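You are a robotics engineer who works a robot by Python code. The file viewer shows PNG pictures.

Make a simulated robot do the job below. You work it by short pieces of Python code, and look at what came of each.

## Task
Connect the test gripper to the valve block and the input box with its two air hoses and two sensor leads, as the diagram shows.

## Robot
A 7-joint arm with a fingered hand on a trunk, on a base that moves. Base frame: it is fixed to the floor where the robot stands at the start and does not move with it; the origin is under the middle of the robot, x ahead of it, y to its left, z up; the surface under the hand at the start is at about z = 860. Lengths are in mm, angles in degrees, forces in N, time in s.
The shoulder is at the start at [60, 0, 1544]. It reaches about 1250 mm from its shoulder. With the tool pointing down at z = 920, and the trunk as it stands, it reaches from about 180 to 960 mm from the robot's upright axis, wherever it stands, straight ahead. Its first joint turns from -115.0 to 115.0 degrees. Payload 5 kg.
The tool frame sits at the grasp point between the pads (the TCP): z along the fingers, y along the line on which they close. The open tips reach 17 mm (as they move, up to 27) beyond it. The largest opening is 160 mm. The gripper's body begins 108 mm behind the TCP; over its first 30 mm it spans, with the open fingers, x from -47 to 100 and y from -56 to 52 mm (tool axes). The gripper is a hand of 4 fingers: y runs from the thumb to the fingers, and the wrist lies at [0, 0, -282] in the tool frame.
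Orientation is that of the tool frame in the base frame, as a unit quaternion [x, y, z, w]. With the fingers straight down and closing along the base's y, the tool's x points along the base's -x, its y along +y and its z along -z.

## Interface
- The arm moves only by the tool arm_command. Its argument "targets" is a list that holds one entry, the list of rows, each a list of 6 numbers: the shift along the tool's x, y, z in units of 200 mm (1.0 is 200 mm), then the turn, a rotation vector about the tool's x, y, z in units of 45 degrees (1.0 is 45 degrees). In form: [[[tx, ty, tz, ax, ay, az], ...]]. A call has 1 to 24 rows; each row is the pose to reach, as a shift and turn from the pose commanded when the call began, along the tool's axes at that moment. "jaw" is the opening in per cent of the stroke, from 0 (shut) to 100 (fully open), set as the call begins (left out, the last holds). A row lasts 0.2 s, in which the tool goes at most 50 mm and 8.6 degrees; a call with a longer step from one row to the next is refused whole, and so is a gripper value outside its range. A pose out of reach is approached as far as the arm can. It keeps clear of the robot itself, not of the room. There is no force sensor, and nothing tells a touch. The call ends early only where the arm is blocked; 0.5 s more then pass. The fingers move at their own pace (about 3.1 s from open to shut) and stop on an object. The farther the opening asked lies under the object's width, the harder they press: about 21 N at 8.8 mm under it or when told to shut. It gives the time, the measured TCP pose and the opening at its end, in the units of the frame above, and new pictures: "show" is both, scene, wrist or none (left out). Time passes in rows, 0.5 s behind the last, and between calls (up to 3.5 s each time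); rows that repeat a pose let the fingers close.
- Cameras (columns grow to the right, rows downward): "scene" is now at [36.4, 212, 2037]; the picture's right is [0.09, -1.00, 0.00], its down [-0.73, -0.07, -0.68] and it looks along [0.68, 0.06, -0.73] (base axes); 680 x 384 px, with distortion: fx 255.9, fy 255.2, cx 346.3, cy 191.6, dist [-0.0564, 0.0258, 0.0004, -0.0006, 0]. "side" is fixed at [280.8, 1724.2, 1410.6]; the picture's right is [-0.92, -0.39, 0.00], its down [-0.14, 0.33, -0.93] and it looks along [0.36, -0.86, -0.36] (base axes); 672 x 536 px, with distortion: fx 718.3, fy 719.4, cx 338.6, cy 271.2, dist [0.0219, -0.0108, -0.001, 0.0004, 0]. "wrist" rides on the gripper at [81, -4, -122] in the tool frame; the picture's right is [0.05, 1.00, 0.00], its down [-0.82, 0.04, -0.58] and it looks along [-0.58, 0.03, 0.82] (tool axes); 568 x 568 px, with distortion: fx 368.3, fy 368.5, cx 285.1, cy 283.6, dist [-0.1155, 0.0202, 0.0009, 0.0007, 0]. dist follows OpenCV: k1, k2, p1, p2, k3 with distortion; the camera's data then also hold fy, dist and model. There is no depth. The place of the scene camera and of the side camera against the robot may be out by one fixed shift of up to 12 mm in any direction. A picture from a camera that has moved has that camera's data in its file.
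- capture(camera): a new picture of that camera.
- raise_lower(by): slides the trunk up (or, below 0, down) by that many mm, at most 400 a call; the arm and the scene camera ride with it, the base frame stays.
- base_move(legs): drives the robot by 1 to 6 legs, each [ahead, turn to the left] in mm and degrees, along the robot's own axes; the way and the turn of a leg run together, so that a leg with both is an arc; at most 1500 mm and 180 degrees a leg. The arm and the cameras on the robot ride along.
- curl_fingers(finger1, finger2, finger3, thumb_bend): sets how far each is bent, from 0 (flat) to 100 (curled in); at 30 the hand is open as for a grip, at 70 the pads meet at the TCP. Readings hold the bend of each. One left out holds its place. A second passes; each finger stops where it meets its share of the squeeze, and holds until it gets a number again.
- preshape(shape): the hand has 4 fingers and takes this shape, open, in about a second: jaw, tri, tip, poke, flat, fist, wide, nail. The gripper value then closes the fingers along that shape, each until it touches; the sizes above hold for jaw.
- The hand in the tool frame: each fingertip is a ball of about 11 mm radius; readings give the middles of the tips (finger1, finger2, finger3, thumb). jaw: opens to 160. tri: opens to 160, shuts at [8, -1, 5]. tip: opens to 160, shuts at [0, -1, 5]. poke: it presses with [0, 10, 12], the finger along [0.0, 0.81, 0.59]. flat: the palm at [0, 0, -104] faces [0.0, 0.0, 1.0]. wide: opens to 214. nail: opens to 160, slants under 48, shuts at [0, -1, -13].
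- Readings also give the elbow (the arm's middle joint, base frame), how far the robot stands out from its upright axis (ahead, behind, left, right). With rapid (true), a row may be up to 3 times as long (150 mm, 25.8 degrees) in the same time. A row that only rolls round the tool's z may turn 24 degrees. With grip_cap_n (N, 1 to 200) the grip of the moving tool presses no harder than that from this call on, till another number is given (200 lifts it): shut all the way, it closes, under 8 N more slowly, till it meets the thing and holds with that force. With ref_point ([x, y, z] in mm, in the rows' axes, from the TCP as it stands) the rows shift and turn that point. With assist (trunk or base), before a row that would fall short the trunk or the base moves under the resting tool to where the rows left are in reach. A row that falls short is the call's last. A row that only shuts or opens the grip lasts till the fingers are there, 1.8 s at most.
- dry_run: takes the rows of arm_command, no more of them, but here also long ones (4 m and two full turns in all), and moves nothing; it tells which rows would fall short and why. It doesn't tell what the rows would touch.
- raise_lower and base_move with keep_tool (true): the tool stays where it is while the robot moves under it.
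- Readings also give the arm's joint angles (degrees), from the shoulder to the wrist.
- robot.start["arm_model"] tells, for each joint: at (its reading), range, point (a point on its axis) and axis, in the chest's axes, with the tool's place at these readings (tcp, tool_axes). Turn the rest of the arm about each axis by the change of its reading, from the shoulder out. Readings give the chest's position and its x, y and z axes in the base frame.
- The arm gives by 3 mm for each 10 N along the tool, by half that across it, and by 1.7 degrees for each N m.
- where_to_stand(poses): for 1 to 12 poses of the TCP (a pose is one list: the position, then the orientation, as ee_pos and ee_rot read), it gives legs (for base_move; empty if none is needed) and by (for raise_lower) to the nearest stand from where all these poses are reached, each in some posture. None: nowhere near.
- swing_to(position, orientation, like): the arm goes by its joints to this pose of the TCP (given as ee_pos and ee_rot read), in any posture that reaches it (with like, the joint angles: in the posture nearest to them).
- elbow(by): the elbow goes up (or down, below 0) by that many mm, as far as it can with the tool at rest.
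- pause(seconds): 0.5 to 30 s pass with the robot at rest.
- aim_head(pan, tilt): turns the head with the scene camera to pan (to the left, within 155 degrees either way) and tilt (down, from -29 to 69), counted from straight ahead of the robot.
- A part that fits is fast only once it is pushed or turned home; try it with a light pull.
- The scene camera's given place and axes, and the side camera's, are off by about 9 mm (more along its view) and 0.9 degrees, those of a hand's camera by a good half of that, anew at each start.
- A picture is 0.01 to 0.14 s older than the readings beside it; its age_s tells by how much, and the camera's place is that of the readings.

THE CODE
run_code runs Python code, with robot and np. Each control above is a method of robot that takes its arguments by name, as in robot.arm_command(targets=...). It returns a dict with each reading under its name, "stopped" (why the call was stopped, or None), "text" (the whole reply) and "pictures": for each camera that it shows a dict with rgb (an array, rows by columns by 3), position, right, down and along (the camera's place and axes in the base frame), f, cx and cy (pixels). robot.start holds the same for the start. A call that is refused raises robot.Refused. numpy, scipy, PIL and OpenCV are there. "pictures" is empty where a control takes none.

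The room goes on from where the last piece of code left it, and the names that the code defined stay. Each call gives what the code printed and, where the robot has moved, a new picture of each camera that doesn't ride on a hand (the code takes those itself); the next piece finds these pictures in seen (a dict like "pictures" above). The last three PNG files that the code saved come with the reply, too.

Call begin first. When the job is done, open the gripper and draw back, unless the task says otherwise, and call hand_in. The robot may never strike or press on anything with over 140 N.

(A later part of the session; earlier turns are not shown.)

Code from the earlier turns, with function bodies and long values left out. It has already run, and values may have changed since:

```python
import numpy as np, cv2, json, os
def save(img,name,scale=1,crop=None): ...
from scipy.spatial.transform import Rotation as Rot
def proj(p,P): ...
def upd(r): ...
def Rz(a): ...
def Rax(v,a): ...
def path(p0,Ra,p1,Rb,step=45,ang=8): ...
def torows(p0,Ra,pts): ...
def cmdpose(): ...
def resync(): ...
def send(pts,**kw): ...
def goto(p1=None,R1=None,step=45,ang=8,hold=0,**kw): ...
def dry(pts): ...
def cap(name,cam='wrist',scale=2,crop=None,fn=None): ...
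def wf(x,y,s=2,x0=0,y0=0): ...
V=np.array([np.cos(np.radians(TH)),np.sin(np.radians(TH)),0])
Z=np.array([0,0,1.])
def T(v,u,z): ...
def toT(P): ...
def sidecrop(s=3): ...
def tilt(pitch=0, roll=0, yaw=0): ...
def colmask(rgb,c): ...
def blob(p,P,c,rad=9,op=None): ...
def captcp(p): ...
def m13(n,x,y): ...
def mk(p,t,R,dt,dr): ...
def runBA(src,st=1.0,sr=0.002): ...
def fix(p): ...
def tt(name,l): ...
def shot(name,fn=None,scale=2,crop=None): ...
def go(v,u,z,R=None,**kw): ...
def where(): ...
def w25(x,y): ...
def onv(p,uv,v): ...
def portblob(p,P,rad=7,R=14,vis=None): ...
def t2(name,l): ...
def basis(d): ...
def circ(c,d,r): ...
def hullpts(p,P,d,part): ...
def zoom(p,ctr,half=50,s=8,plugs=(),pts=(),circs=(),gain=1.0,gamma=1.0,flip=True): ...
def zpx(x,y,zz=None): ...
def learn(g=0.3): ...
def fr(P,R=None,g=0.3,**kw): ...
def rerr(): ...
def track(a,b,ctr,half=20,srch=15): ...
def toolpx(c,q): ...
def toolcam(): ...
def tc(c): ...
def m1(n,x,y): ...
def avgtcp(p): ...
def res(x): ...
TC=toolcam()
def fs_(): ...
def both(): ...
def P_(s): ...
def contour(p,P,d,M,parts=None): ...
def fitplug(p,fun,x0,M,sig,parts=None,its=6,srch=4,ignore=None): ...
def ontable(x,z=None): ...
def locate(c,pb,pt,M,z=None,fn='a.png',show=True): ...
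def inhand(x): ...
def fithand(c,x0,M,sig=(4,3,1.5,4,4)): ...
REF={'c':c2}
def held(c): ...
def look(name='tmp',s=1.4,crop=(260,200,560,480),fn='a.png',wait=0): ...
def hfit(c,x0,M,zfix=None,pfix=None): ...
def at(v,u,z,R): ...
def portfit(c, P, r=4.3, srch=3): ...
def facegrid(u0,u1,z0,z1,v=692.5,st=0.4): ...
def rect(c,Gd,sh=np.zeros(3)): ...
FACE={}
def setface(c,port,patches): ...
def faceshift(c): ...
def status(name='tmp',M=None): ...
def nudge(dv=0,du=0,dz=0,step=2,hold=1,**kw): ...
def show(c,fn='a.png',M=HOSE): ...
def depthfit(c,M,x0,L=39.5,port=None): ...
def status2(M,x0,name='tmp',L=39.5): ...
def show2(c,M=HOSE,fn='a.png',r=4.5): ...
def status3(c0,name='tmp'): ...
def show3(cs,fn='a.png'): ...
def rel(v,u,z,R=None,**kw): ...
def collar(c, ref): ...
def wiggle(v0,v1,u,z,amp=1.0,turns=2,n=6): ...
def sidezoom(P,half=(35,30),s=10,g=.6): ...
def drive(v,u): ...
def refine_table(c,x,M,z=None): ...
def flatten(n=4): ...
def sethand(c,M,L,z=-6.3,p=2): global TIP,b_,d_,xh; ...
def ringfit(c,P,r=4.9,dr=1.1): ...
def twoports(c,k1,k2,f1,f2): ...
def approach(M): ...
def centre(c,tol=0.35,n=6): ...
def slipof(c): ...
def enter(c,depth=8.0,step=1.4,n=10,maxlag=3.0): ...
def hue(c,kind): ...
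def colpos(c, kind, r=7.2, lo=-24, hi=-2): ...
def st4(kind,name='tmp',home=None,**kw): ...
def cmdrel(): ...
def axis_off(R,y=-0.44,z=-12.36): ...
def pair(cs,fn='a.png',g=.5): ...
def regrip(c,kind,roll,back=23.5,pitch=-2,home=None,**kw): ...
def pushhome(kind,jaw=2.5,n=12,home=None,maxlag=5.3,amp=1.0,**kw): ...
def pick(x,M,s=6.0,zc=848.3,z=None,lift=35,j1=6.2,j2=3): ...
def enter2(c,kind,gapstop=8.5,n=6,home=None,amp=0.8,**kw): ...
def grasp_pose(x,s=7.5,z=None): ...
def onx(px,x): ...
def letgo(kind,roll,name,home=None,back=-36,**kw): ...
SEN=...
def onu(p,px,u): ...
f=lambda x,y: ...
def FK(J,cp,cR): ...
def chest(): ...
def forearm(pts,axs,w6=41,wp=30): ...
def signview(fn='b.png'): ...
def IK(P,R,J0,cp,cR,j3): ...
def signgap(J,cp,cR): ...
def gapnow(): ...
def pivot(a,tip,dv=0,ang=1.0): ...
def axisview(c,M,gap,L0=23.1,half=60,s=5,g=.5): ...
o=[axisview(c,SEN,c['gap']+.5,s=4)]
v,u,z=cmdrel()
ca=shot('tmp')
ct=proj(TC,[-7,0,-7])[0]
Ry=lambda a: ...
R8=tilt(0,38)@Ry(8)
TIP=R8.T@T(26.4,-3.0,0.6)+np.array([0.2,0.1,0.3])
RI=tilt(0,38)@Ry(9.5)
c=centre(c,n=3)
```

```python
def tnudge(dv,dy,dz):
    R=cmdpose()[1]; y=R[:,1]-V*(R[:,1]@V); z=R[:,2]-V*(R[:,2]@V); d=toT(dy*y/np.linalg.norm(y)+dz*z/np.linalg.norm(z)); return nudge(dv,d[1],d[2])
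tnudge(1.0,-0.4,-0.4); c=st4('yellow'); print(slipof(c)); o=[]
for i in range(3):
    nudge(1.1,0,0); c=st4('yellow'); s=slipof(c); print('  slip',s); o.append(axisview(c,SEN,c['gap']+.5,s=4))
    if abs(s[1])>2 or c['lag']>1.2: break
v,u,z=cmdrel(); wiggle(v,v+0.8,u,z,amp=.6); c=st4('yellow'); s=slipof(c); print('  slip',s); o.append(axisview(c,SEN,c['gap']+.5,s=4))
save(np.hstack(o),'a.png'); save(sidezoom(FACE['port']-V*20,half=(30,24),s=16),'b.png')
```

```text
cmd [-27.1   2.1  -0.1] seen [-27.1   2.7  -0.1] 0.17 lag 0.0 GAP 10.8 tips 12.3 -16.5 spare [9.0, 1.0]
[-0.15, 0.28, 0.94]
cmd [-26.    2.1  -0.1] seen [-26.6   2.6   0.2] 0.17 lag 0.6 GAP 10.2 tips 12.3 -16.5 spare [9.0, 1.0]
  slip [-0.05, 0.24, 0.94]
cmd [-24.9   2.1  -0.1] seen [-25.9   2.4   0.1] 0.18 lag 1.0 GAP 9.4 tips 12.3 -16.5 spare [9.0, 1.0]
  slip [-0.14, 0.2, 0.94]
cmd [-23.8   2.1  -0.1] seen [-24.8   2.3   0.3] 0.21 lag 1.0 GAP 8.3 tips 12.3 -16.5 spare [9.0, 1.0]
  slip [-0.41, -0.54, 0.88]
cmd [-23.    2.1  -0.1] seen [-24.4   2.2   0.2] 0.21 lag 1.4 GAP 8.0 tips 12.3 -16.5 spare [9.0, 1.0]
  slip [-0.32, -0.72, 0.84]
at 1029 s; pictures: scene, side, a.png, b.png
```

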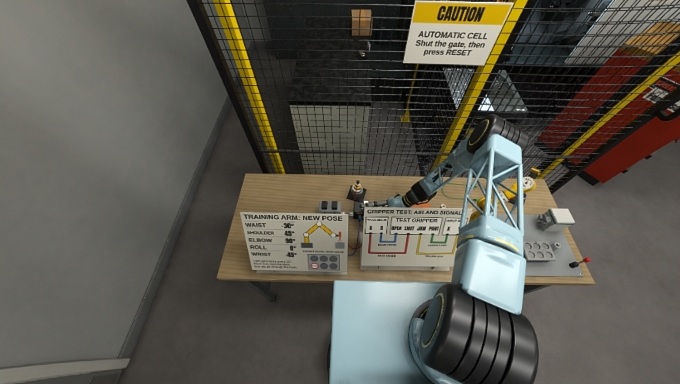

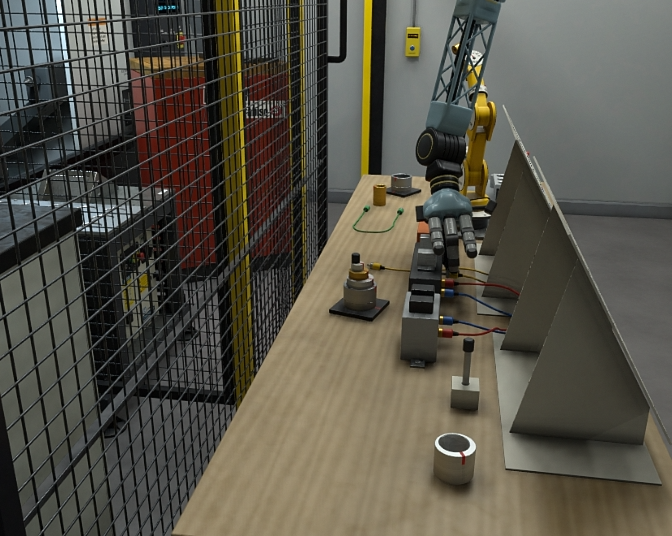

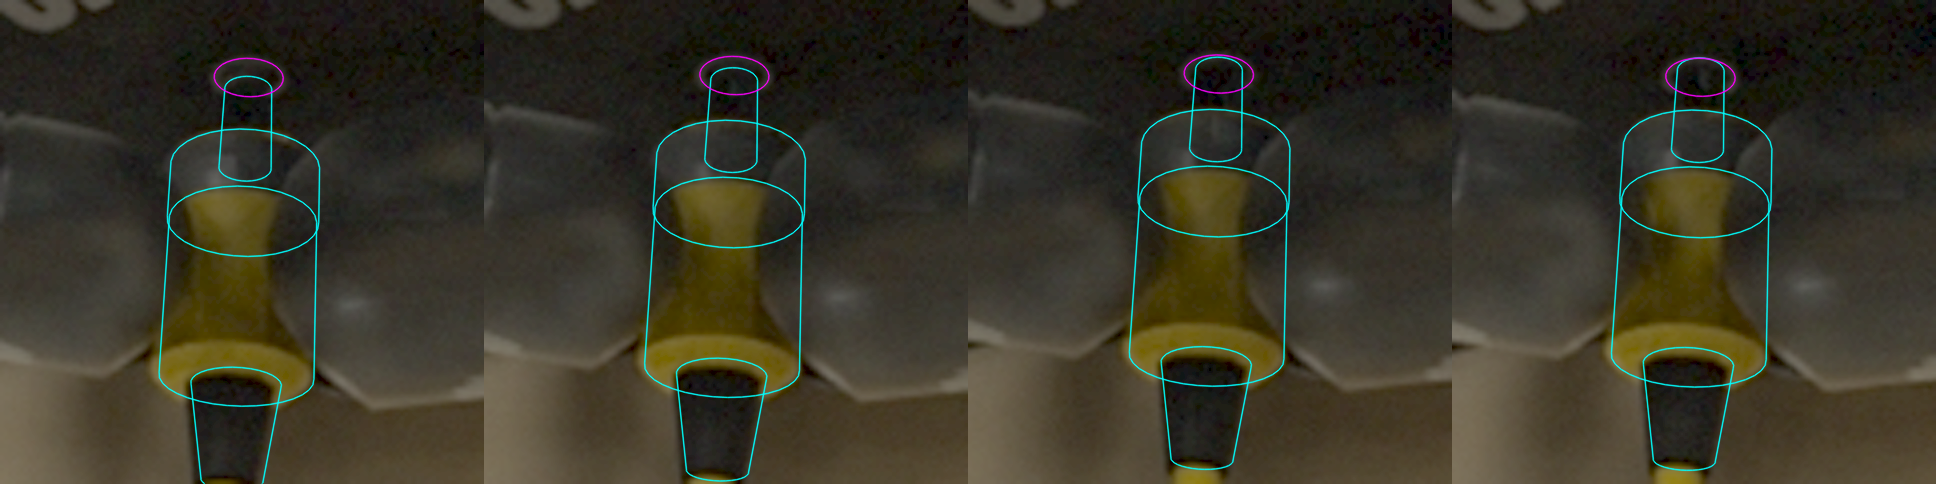

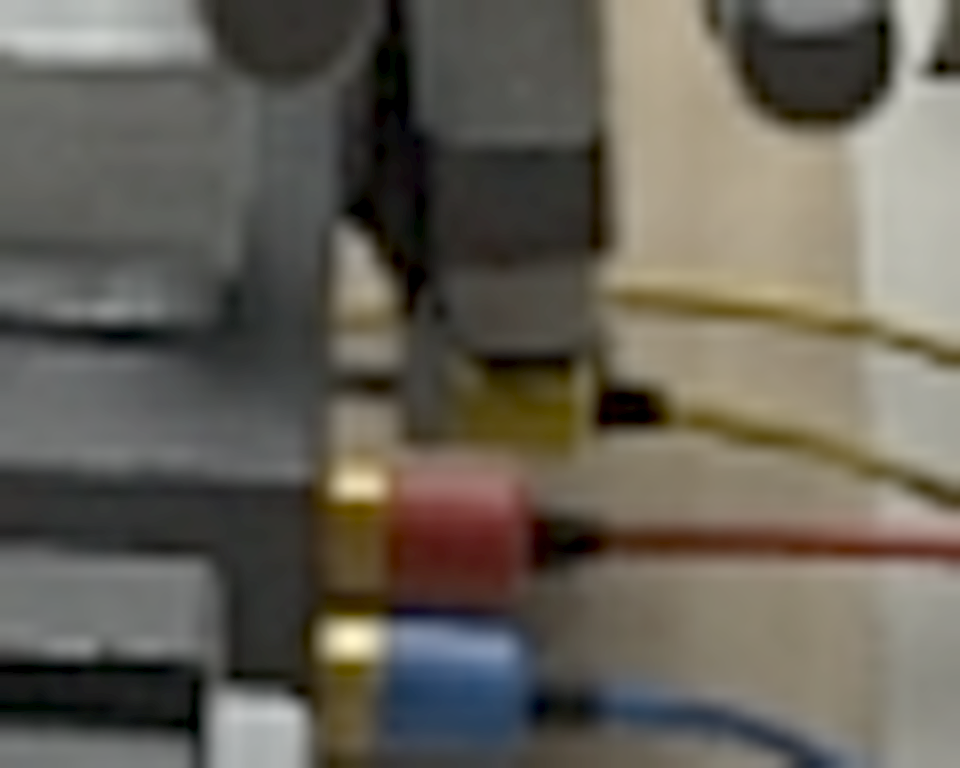

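```python
o=[]; tnudge(0,-0.3,0)
for i in range(4):
    v,u,z=cmdrel(); wiggle(v,v+0.9,u,z,amp=.8); c=st4('yellow'); s=slipof(c); print('  slip',s); o.append(axisview(c,SEN,c['gap']+.5,s=4))
    if abs(s[1])>4 or c['lag']>3 or c['seen'][0]>-20.8: break
save(np.hstack(o),'a.png'); save(sidezoom(FACE['port']-V*20,half=(30,24),s=16),'b.png')
```

```text
cmd [-22.1   1.9  -0.3] seen [-24.2   1.8   0.1] 0.22 lag 2.1 GAP 7.7 tips 12.8 -15.4 spare [9.0, 1.0]
  slip [0.57, -0.53, 0.88]
cmd [-21.2   1.9  -0.3] seen [-23.7   2.   -0. ] 0.23 lag 2.5 GAP 7.4 tips 12.8 -15.4 spare [9.0, 1.0]
  slip [0.7, -0.63, 0.88]
cmd [-20.3   1.9  -0.3] seen [-23.2   2.   -0.2] 0.24 lag 3.0 GAP 7.2 tips 12.8 -15.4 spare [1.0, 0.0]
  slip [0.72, -0.53, 0.88]
cmd [-19.4   1.9  -0.3] seen [-23.    2.   -0.4] 0.26 lag 3.6 GAP 7.0 tips 12.8 -15.4 spare [1.0, 0.0]
  slip [0.99, -0.52, 0.9]
at 1041 s; pictures: scene, side, a.png, b.png
```

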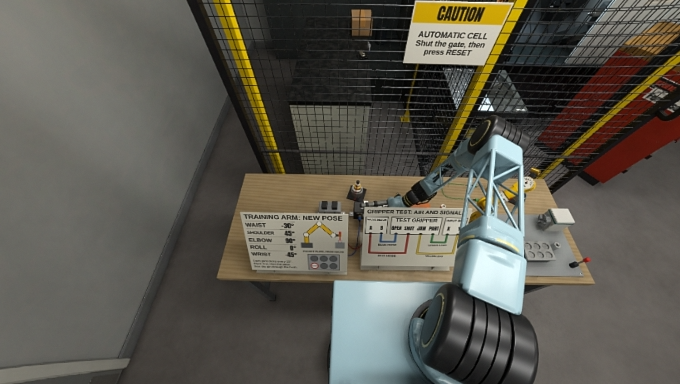

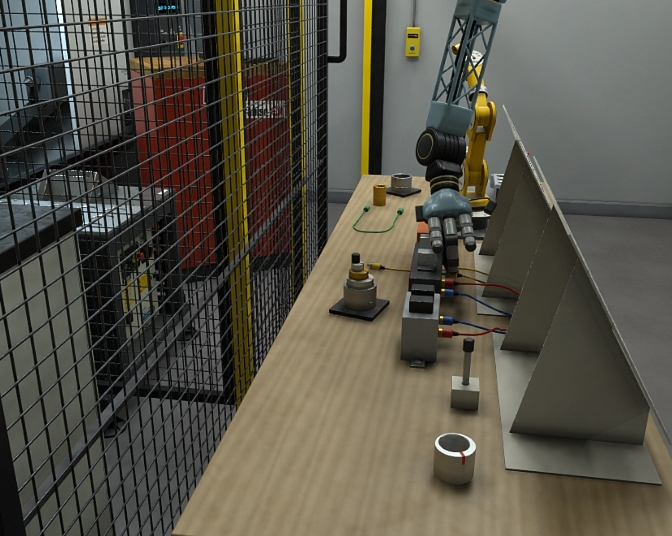

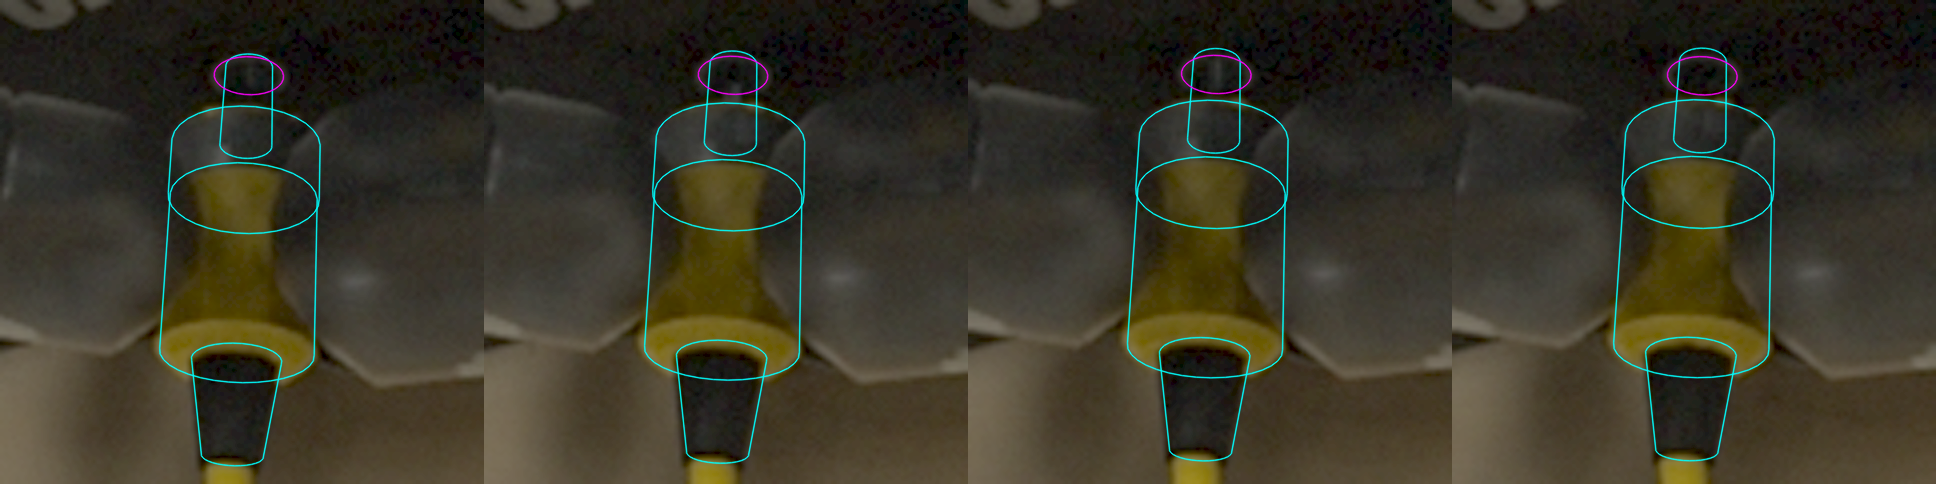

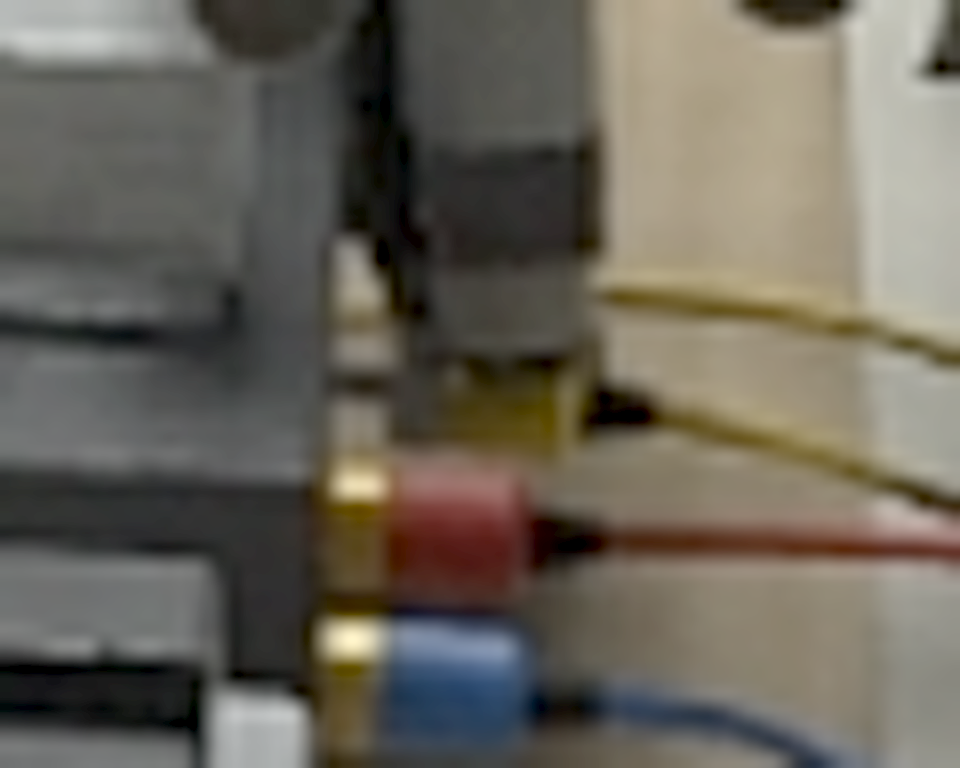

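```python
v,u,z=cmdrel(); rel(-23.2,u,z,step=2,hold=1); c=st4('yellow'); o=[axisview(c,SEN,c['gap']+.5,s=4)]; REF['c']=c
for i in range(2):
    pivot(-2.5,np.array([0,-1.5,-2.5]),0.2); c=st4('yellow'); s=slipof(c); print('  slip',s); o.append(axisview(c,SEN,c['gap']+.5,s=4))
gapnow()
save(np.hstack(o),'a.png'); save(sidezoom(FACE['port']-V*20,half=(30,24),s=16),'b.png')
```

```text
cmd [-23.2   1.9  -0.3] seen [-23.4   1.9  -0.5] 0.24 lag 0.2 GAP 7.4 tips 12.8 -15.4 spare [1.0, 0.0]
cmd [-22.9   1.9  -0.3] seen [-23.4   2.5  -0.6] 0.24 lag 0.5 GAP 7.7 tips 12.8 -15.4 spare [1.0, 0.0]
  slip [-1.23, -1.61, 0.69]
cmd [-22.6   1.9  -0.3] seen [-23.4   2.6  -0.8] 0.22 lag 0.8 GAP 8.1 tips 11.6 -15.4 spare [1.0, 0.0]
  slip [-1.98, -1.13, 0.58]
sign gap 45.3 J [27.7, 88.8, 17.7, 88.7, 32.2, 27.8, -147.2] chest z 1578.4
at 1044 s; pictures: scene, side, a.png, b.png
```

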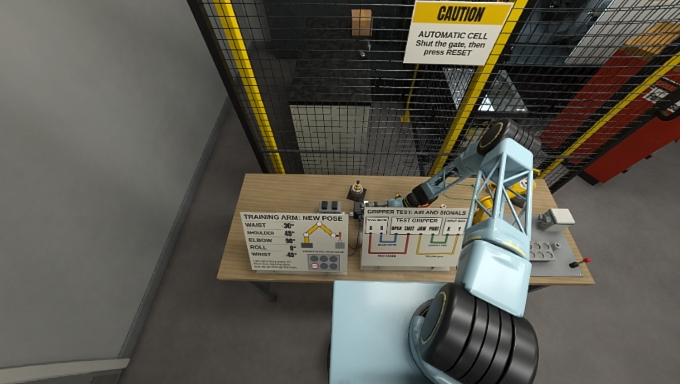

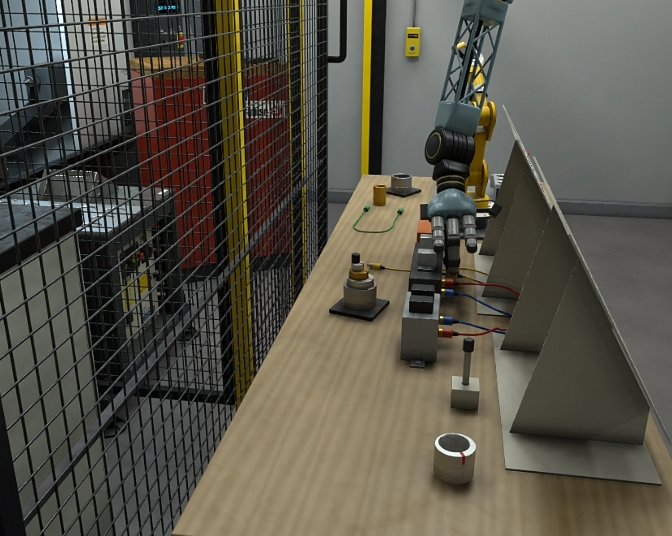

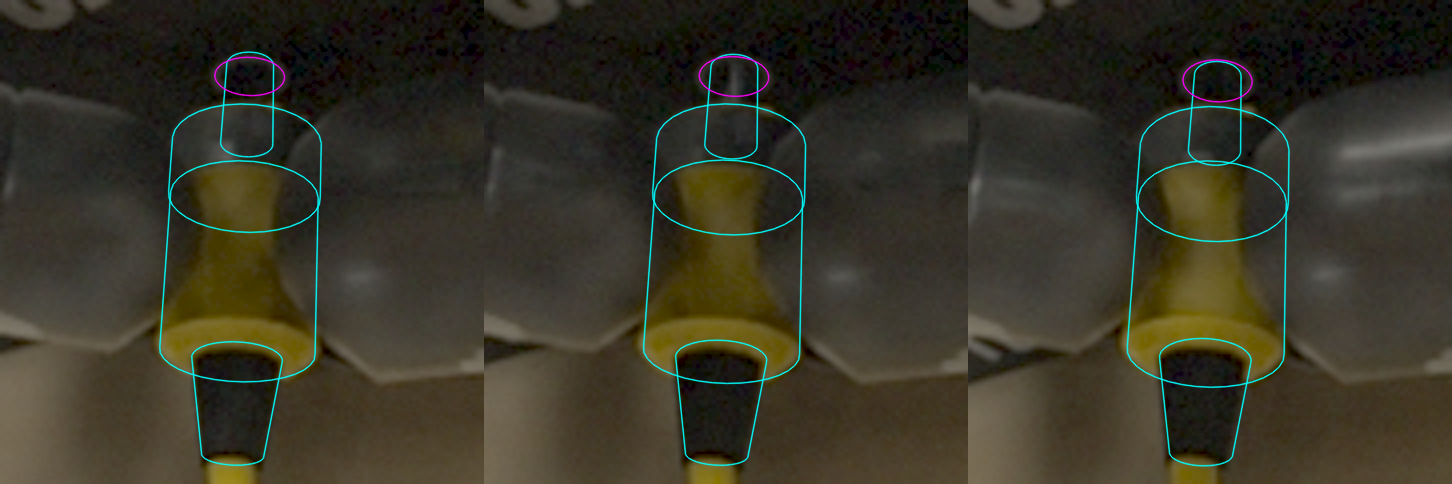

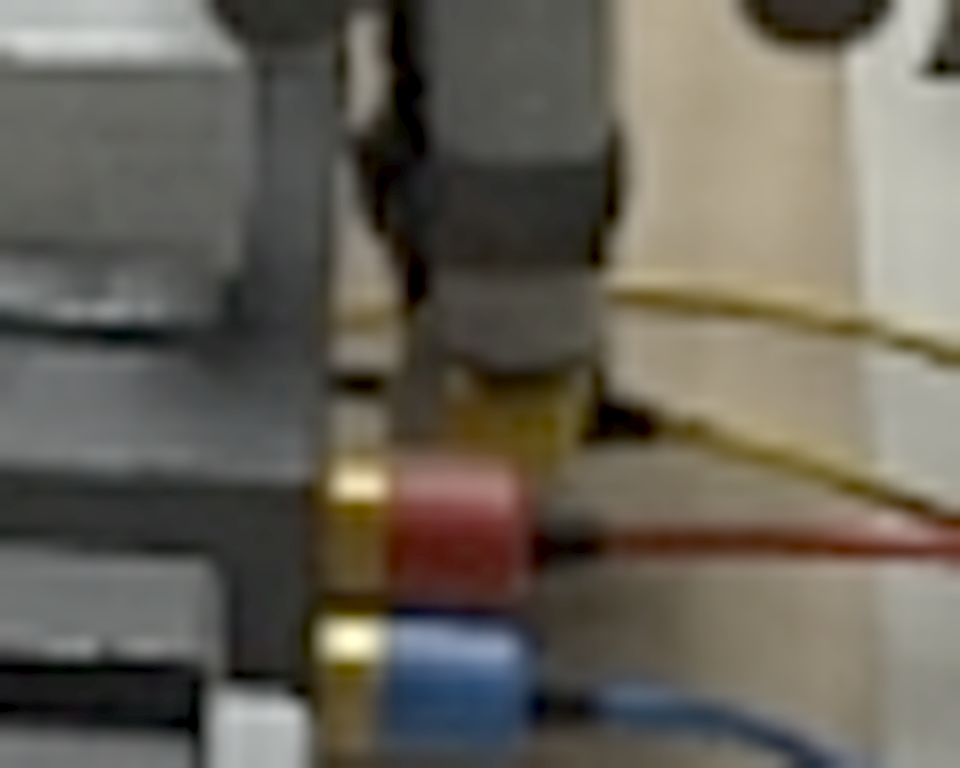

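```python
tnudge(0,0,-1.6); c=st4('yellow'); o=[axisview(c,SEN,c['gap']+.5,s=4)]; REF['c']=c; sz=[sidezoom(FACE['port']-V*20,half=(30,20),s=10)]
for i in range(2):
    v,u,z=cmdrel(); wiggle(v,v+0.9,u,z,amp=.8); c=st4('yellow'); s=slipof(c); print('  slip',s); o.append(axisview(c,SEN,c['gap']+.5,s=4)); sz.append(sidezoom(FACE['port']-V*20,half=(30,20),s=10))
    if abs(s[1])>4 or c['lag']>3 : break
save(np.hstack(o),'a.png'); save(np.hstack(sz),'b.png')
```

```text
cmd [-22.6   0.9   1. ] seen [-23.4   1.9   0.1] 0.2 lag 0.8 GAP 7.2 tips 11.6 -15.4 spare [1.0, 0.0]
cmd [-21.7   0.9   1. ] seen [-22.7   1.6   0.5] 0.22 lag 1.0 GAP 6.4 tips 11.6 -17.2 spare [1.0, 0.0]
  slip [-0.73, -0.07, 0.96]
cmd [-20.8   0.9   1. ] seen [-22.    1.6   0.4] 0.24 lag 1.2 GAP 5.6 tips 12.0 -17.2 spare [1.0, 0.0]
  slip [-0.85, -0.27, 0.94]
at 1050 s; pictures: scene, side, a.png, b.png
```

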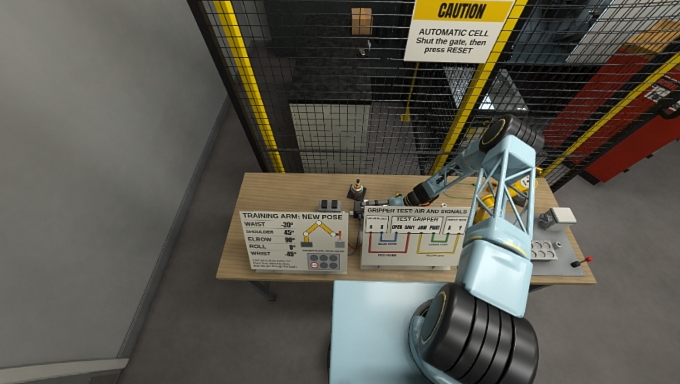

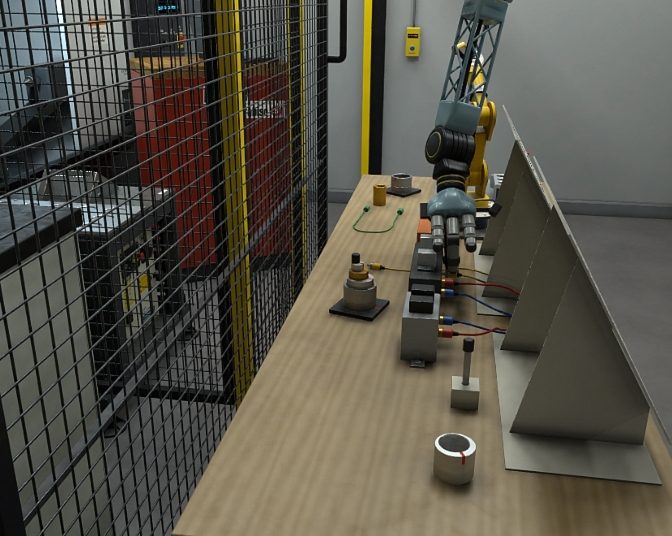

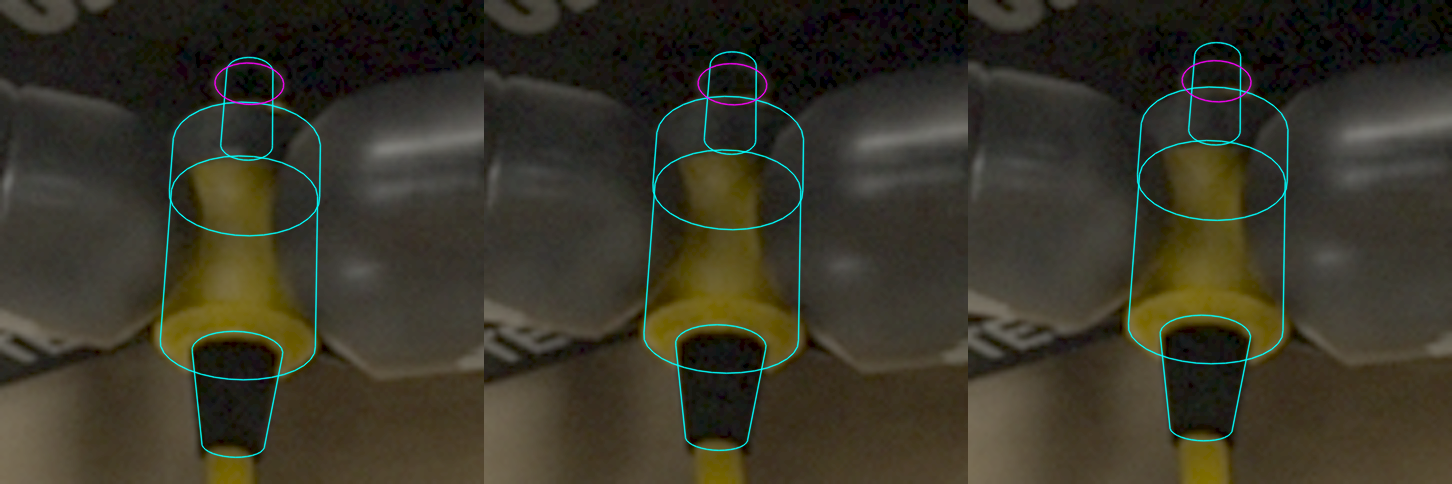

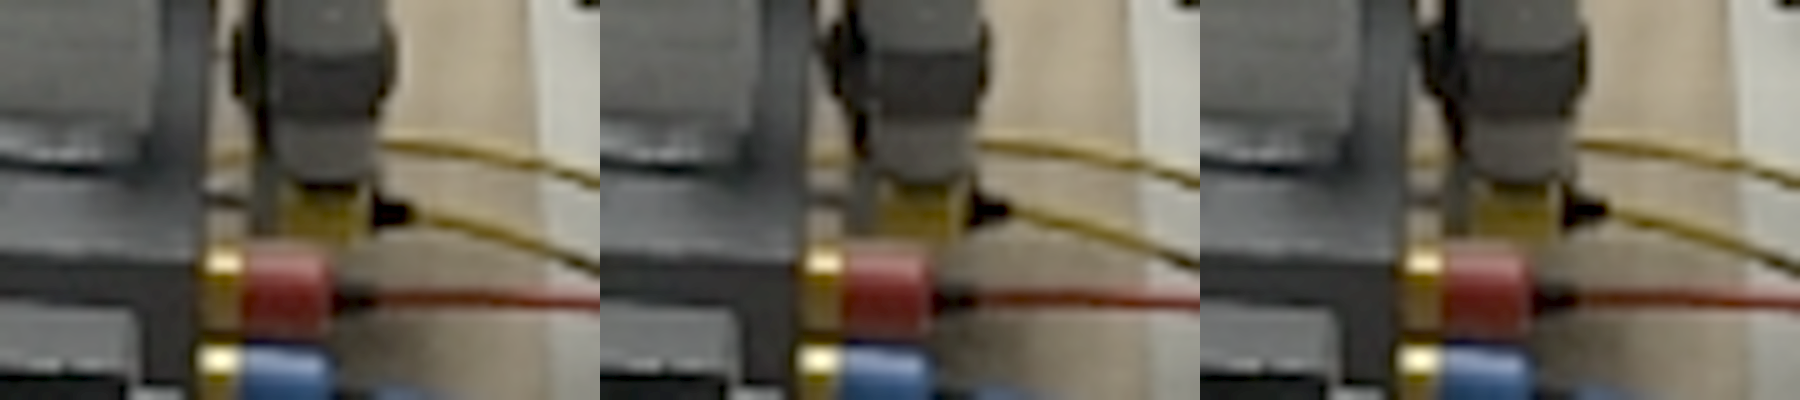

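```python
o=[];sz=[]
for i in range(3):
    pivot(-2.0,np.array([0,-1.5,-2.5]),0.1); tnudge(0,0,-0.5)
    v,u,z=cmdrel(); wiggle(v,v+0.9,u,z,amp=.8); c=st4('yellow'); s=slipof(c); print('  slip',s); o.append(axisview(c,SEN,c['gap']+.5,s=4)); sz.append(sidezoom(FACE['port']-V*20,half=(30,20),s=10))
    if c['lag']>2.8 : break
gapnow(); save(np.hstack(o),'a.png'); save(np.hstack(sz),'b.png')
```

```text
cmd [-19.7   0.6   1.4] seen [-21.4   1.3   0.5] 0.25 lag 1.7 GAP 5.1 tips 11.8 -17.2 spare [1.0, 0.0]
  slip [-0.89, 0.3, 0.97]
cmd [-18.6   0.3   1.8] seen [-20.9   1.3   0.7] 0.28 lag 2.3 GAP 4.9 tips 12.8 -17.3 spare [1.0, 0.0]
  slip [-1.12, 0.39, 0.93]
cmd [-17.5  -0.    2.2] seen [-20.5   1.1   0.8] 0.28 lag 3.0 GAP 4.4 tips 12.8 -17.3 spare [1.0, 0.0]
  slip [-0.89, 0.18, 0.93]
sign gap 23.4 J [33.3, 88.6, 22.2, 93.4, 33.7, 20.4, -152.6] chest z 1568.1
at 1063 s; pictures: scene, side, a.png, b.png
```

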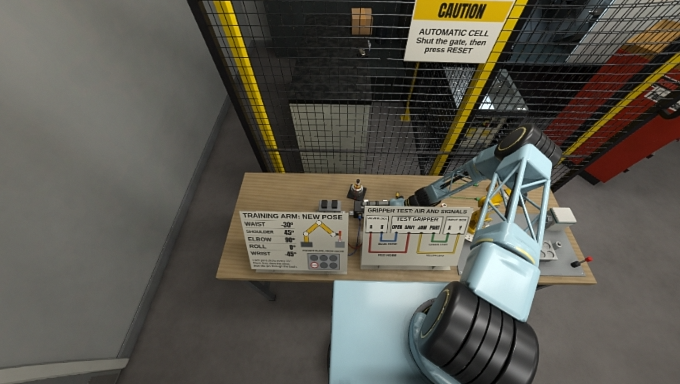

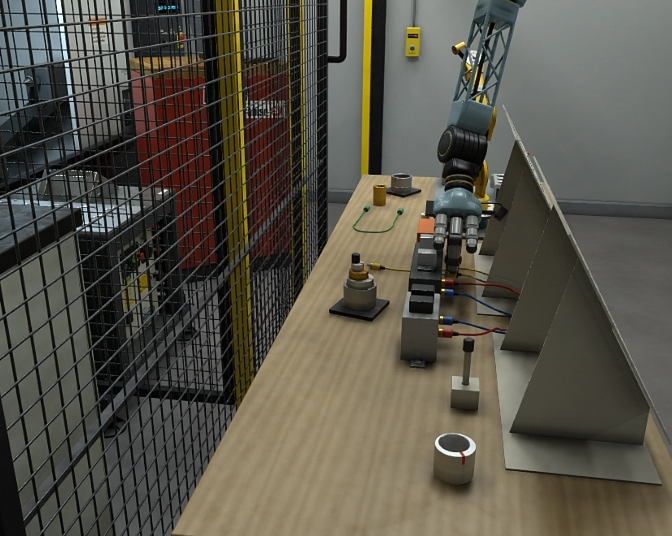

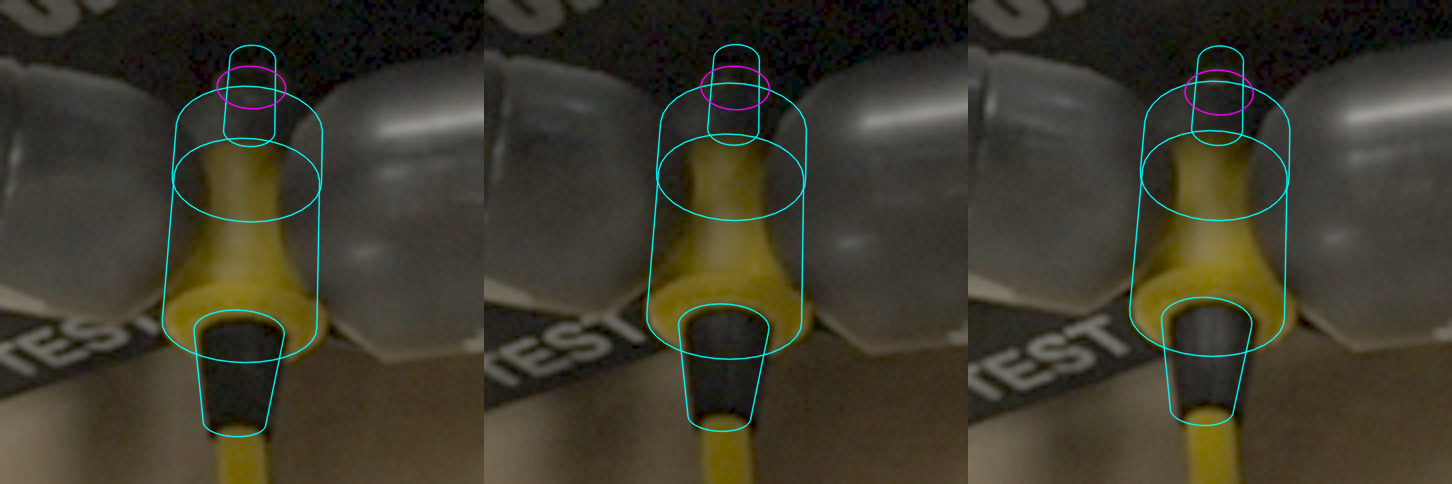

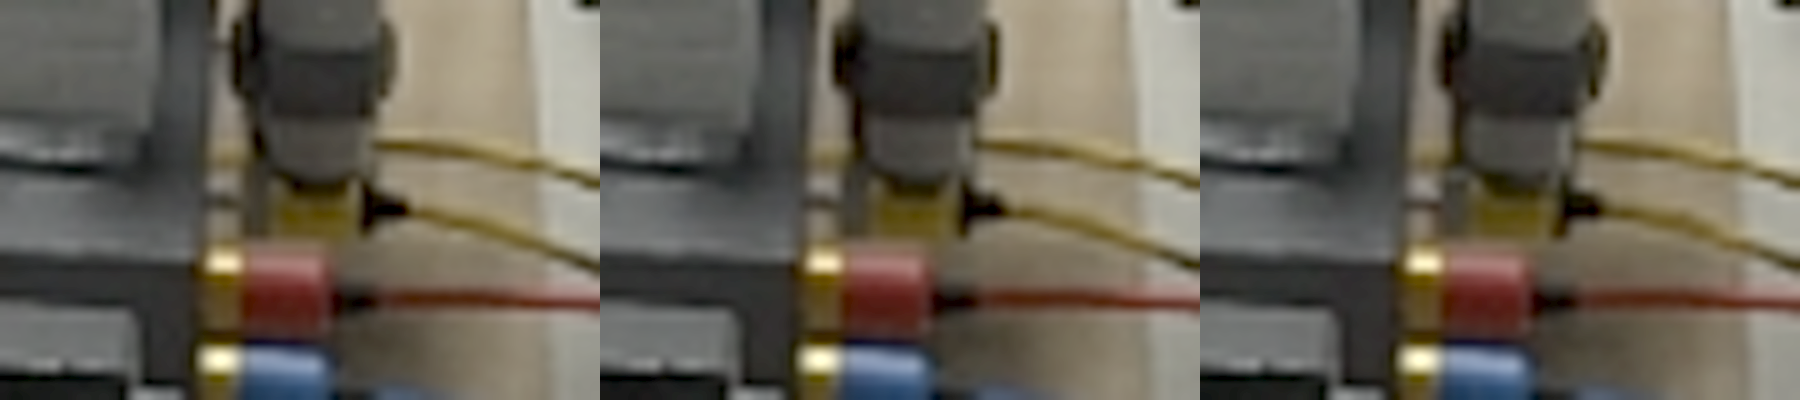

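```python
o=[];sz=[]; tnudge(-0.5,0.6,1.6); REF['c']=c
for i in range(3):
    v,u,z=cmdrel(); wiggle(v,v+(0.6 if i==0 else 1.0),u,z,amp=.9); c=st4('yellow'); s=slipof(c); print('  slip',s); o.append(axisview(c,SEN,c['gap']+.5,s=4)); sz.append(sidezoom(FACE['port']-V*20,half=(30,20),s=10))
    if c['lag']>3.4 : break
gapnow(); save(np.hstack(o),'a.png'); save(np.hstack(sz),'b.png')
```

```text
cmd [-17.4   1.4   1.3] seen [-20.1   1.6   0.5] 0.29 lag 2.7 GAP 4.6 tips 11.9 -17.3 spare [1.0, 0.0]
  slip [-0.18, 0.11, 0.97]
cmd [-16.4   1.4   1.3] seen [-19.7   1.9   0.5] 0.29 lag 3.3 GAP 4.4 tips 11.9 -17.3 spare [1.0, 0.0]
  slip [-0.42, -0.6, 0.97]
cmd [-15.4   1.4   1.3] seen [-19.4   1.9   0.7] 0.32 lag 4.0 GAP 4.2 tips 11.9 -17.3 spare [1.0, 0.0]
  slip [-0.85, -0.92, 0.98]
sign gap 23.9 J [33.4, 88.7, 22.5, 93.3, 32.9, 20.2, -151.8] chest z 1568.1
at 1072 s; pictures: scene, side, a.png, b.png
```

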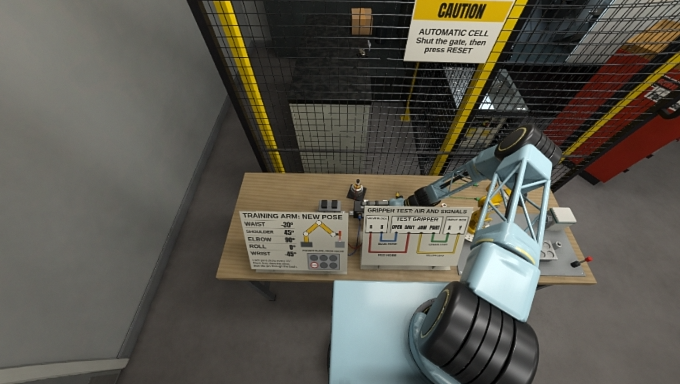

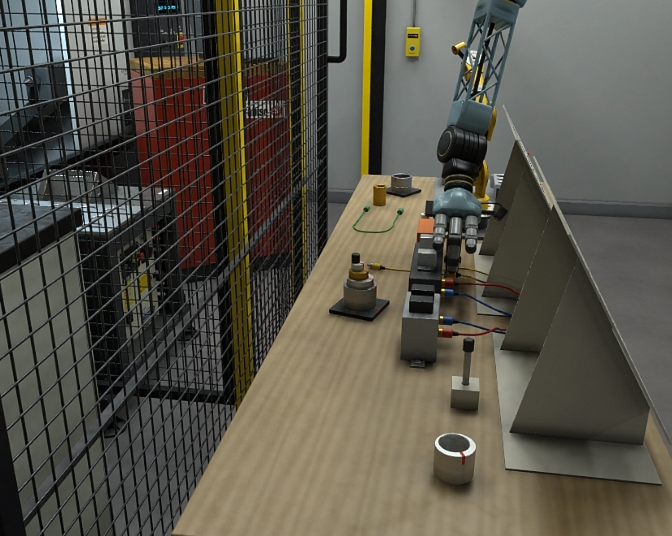

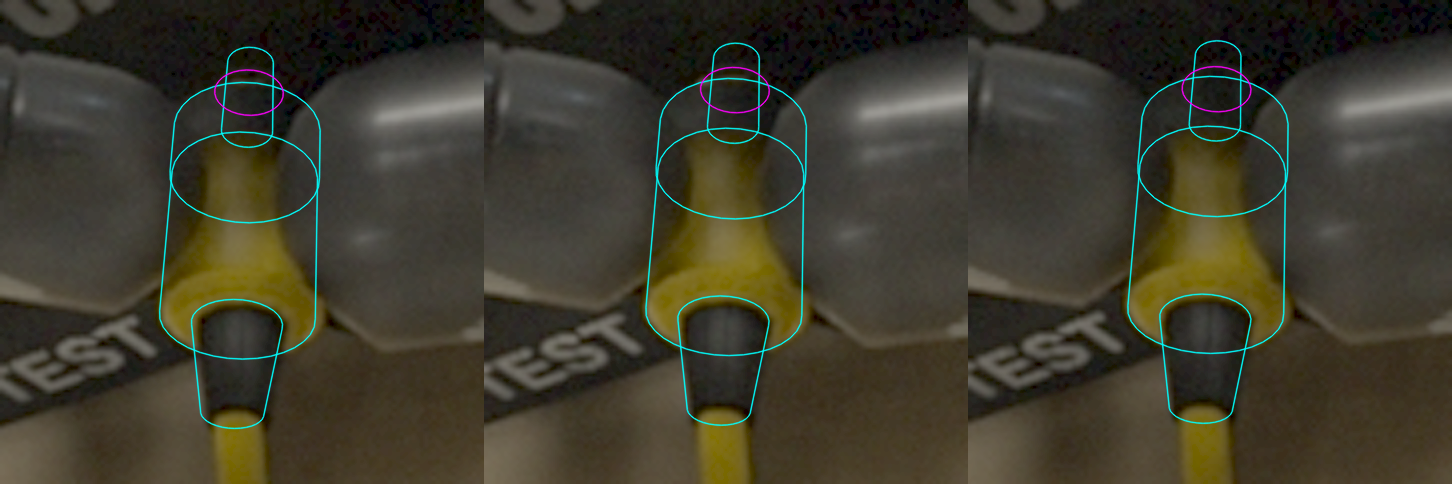

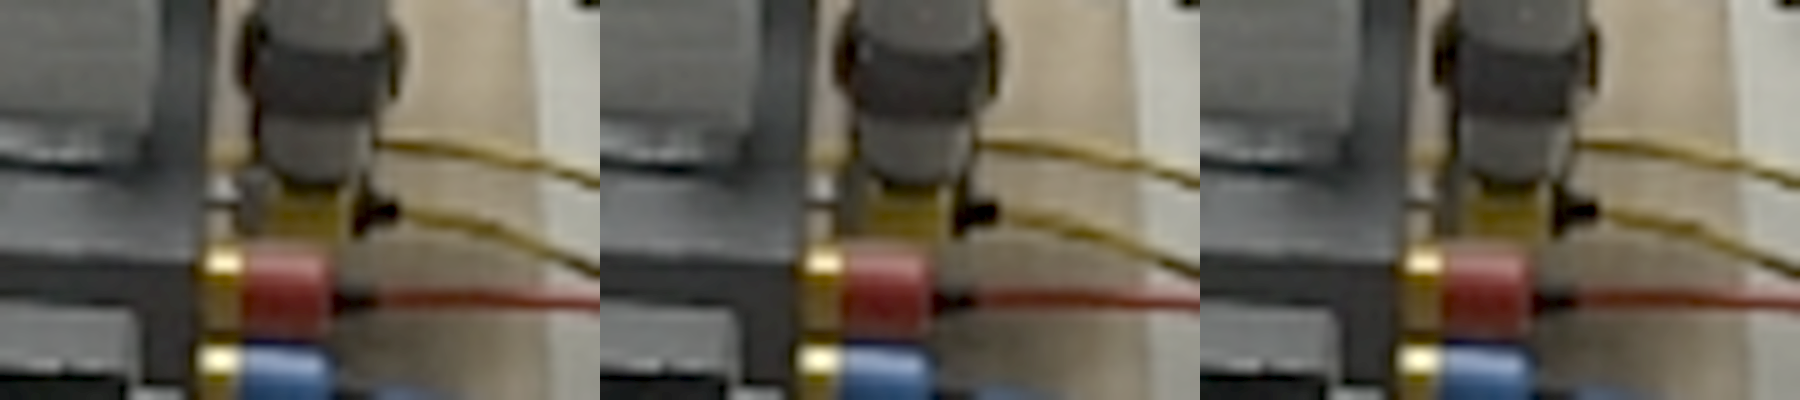

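```python
print(rerr()); where(); fs_()
save(sidezoom(FACE['port']+T(0,0,50),half=(45,55),s=9,g=.55),'b.png'); c=shot('tmp'); 
a=c['rgb'][::-1,::-1]; save(np.clip(255*(cv2.resize(a,None,fx=2,fy=2,interpolation=cv2.INTER_CUBIC)/255.)**.55,0,255).astype('u1'),'a.png')
```

```text
[0.11, 0.3, 0.36]
T [673.8 244.9 890.7] err [-3.3  0.8 -1.4] J [33.4, 88.7, 22.5, 93.3, 32.9, 20.2, -151.8] elbowT [ 548.9  -62.3 1539.2] w 130.6 t 1072.4
fingers 130.6 [1.0, 74.0, 0.0, 59.0] [[30.5, 126.3, -15.7], [0.1, 11.9, -12.0], [-30.8, 126.2, -16.3], [0.7, -17.3, -12.4]]
at 1072 s; pictures: b.png, a.png
```

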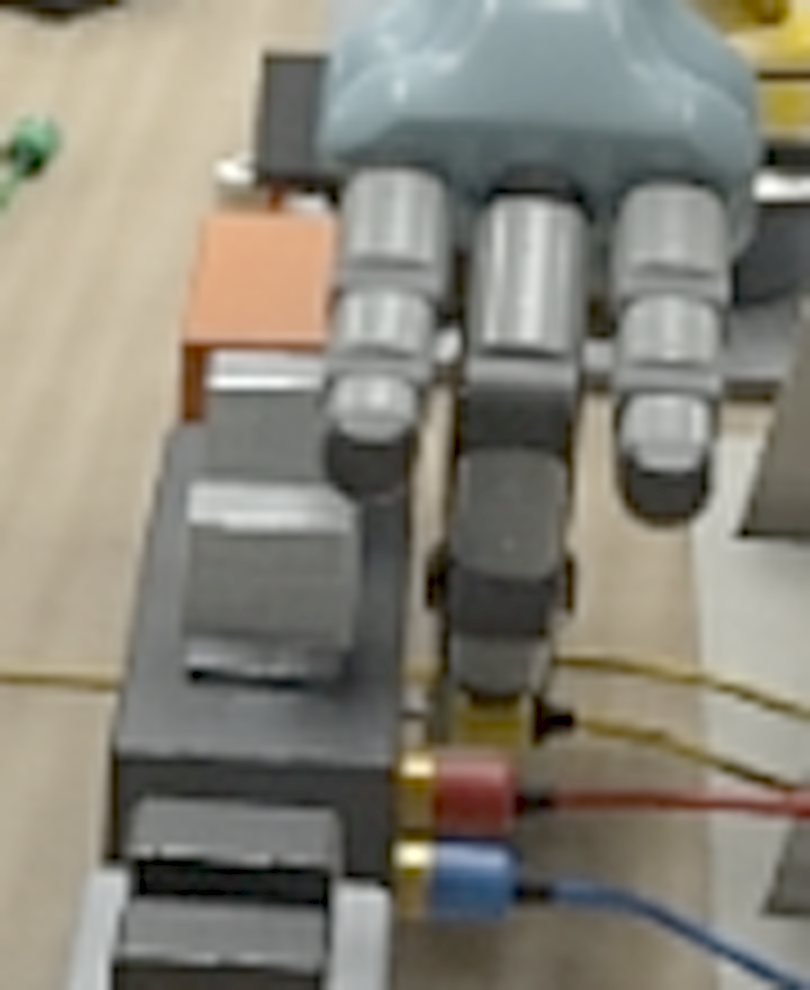

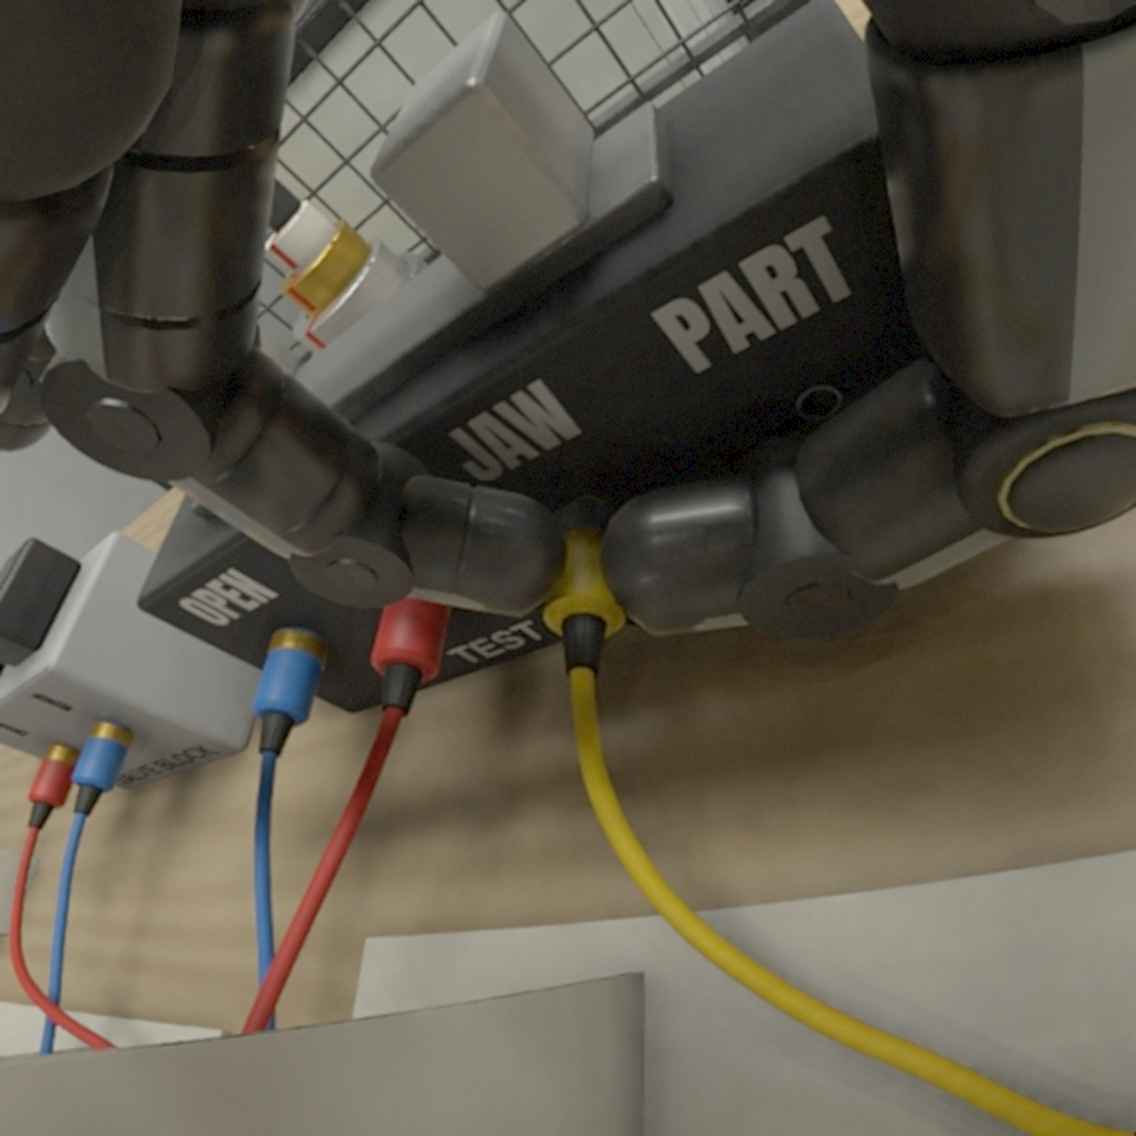

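```python
v,u,z=cmdrel(); rel(-19.3,1.6,0.6,step=2,hold=1); c0=st4('yellow')
goto(jaw=11,hold=6); c1=st4('yellow'); s1=sidezoom(FACE['port']-V*20,half=(30,20),s=10)
save(np.hstack([axisview(k,SEN,k['gap']+.5,s=5) for k in (c0,c1)]),'a.png'); save(s1,'b.png')
```

```text
cmd [-19.3   1.6   0.6] seen [-19.4   2.    0.6] 0.31 lag 0.1 GAP 4.3 tips 11.9 -17.3 spare [1.0, 0.0]
cmd [-19.3   1.6   0.6] seen [-19.3   1.6   0.5] 0.22 lag 0.0 GAP 4.8 tips 19.2 -22.4 spare [1.0, 1.0]
at 1076 s; pictures: scene, side, a.png, b.png
```

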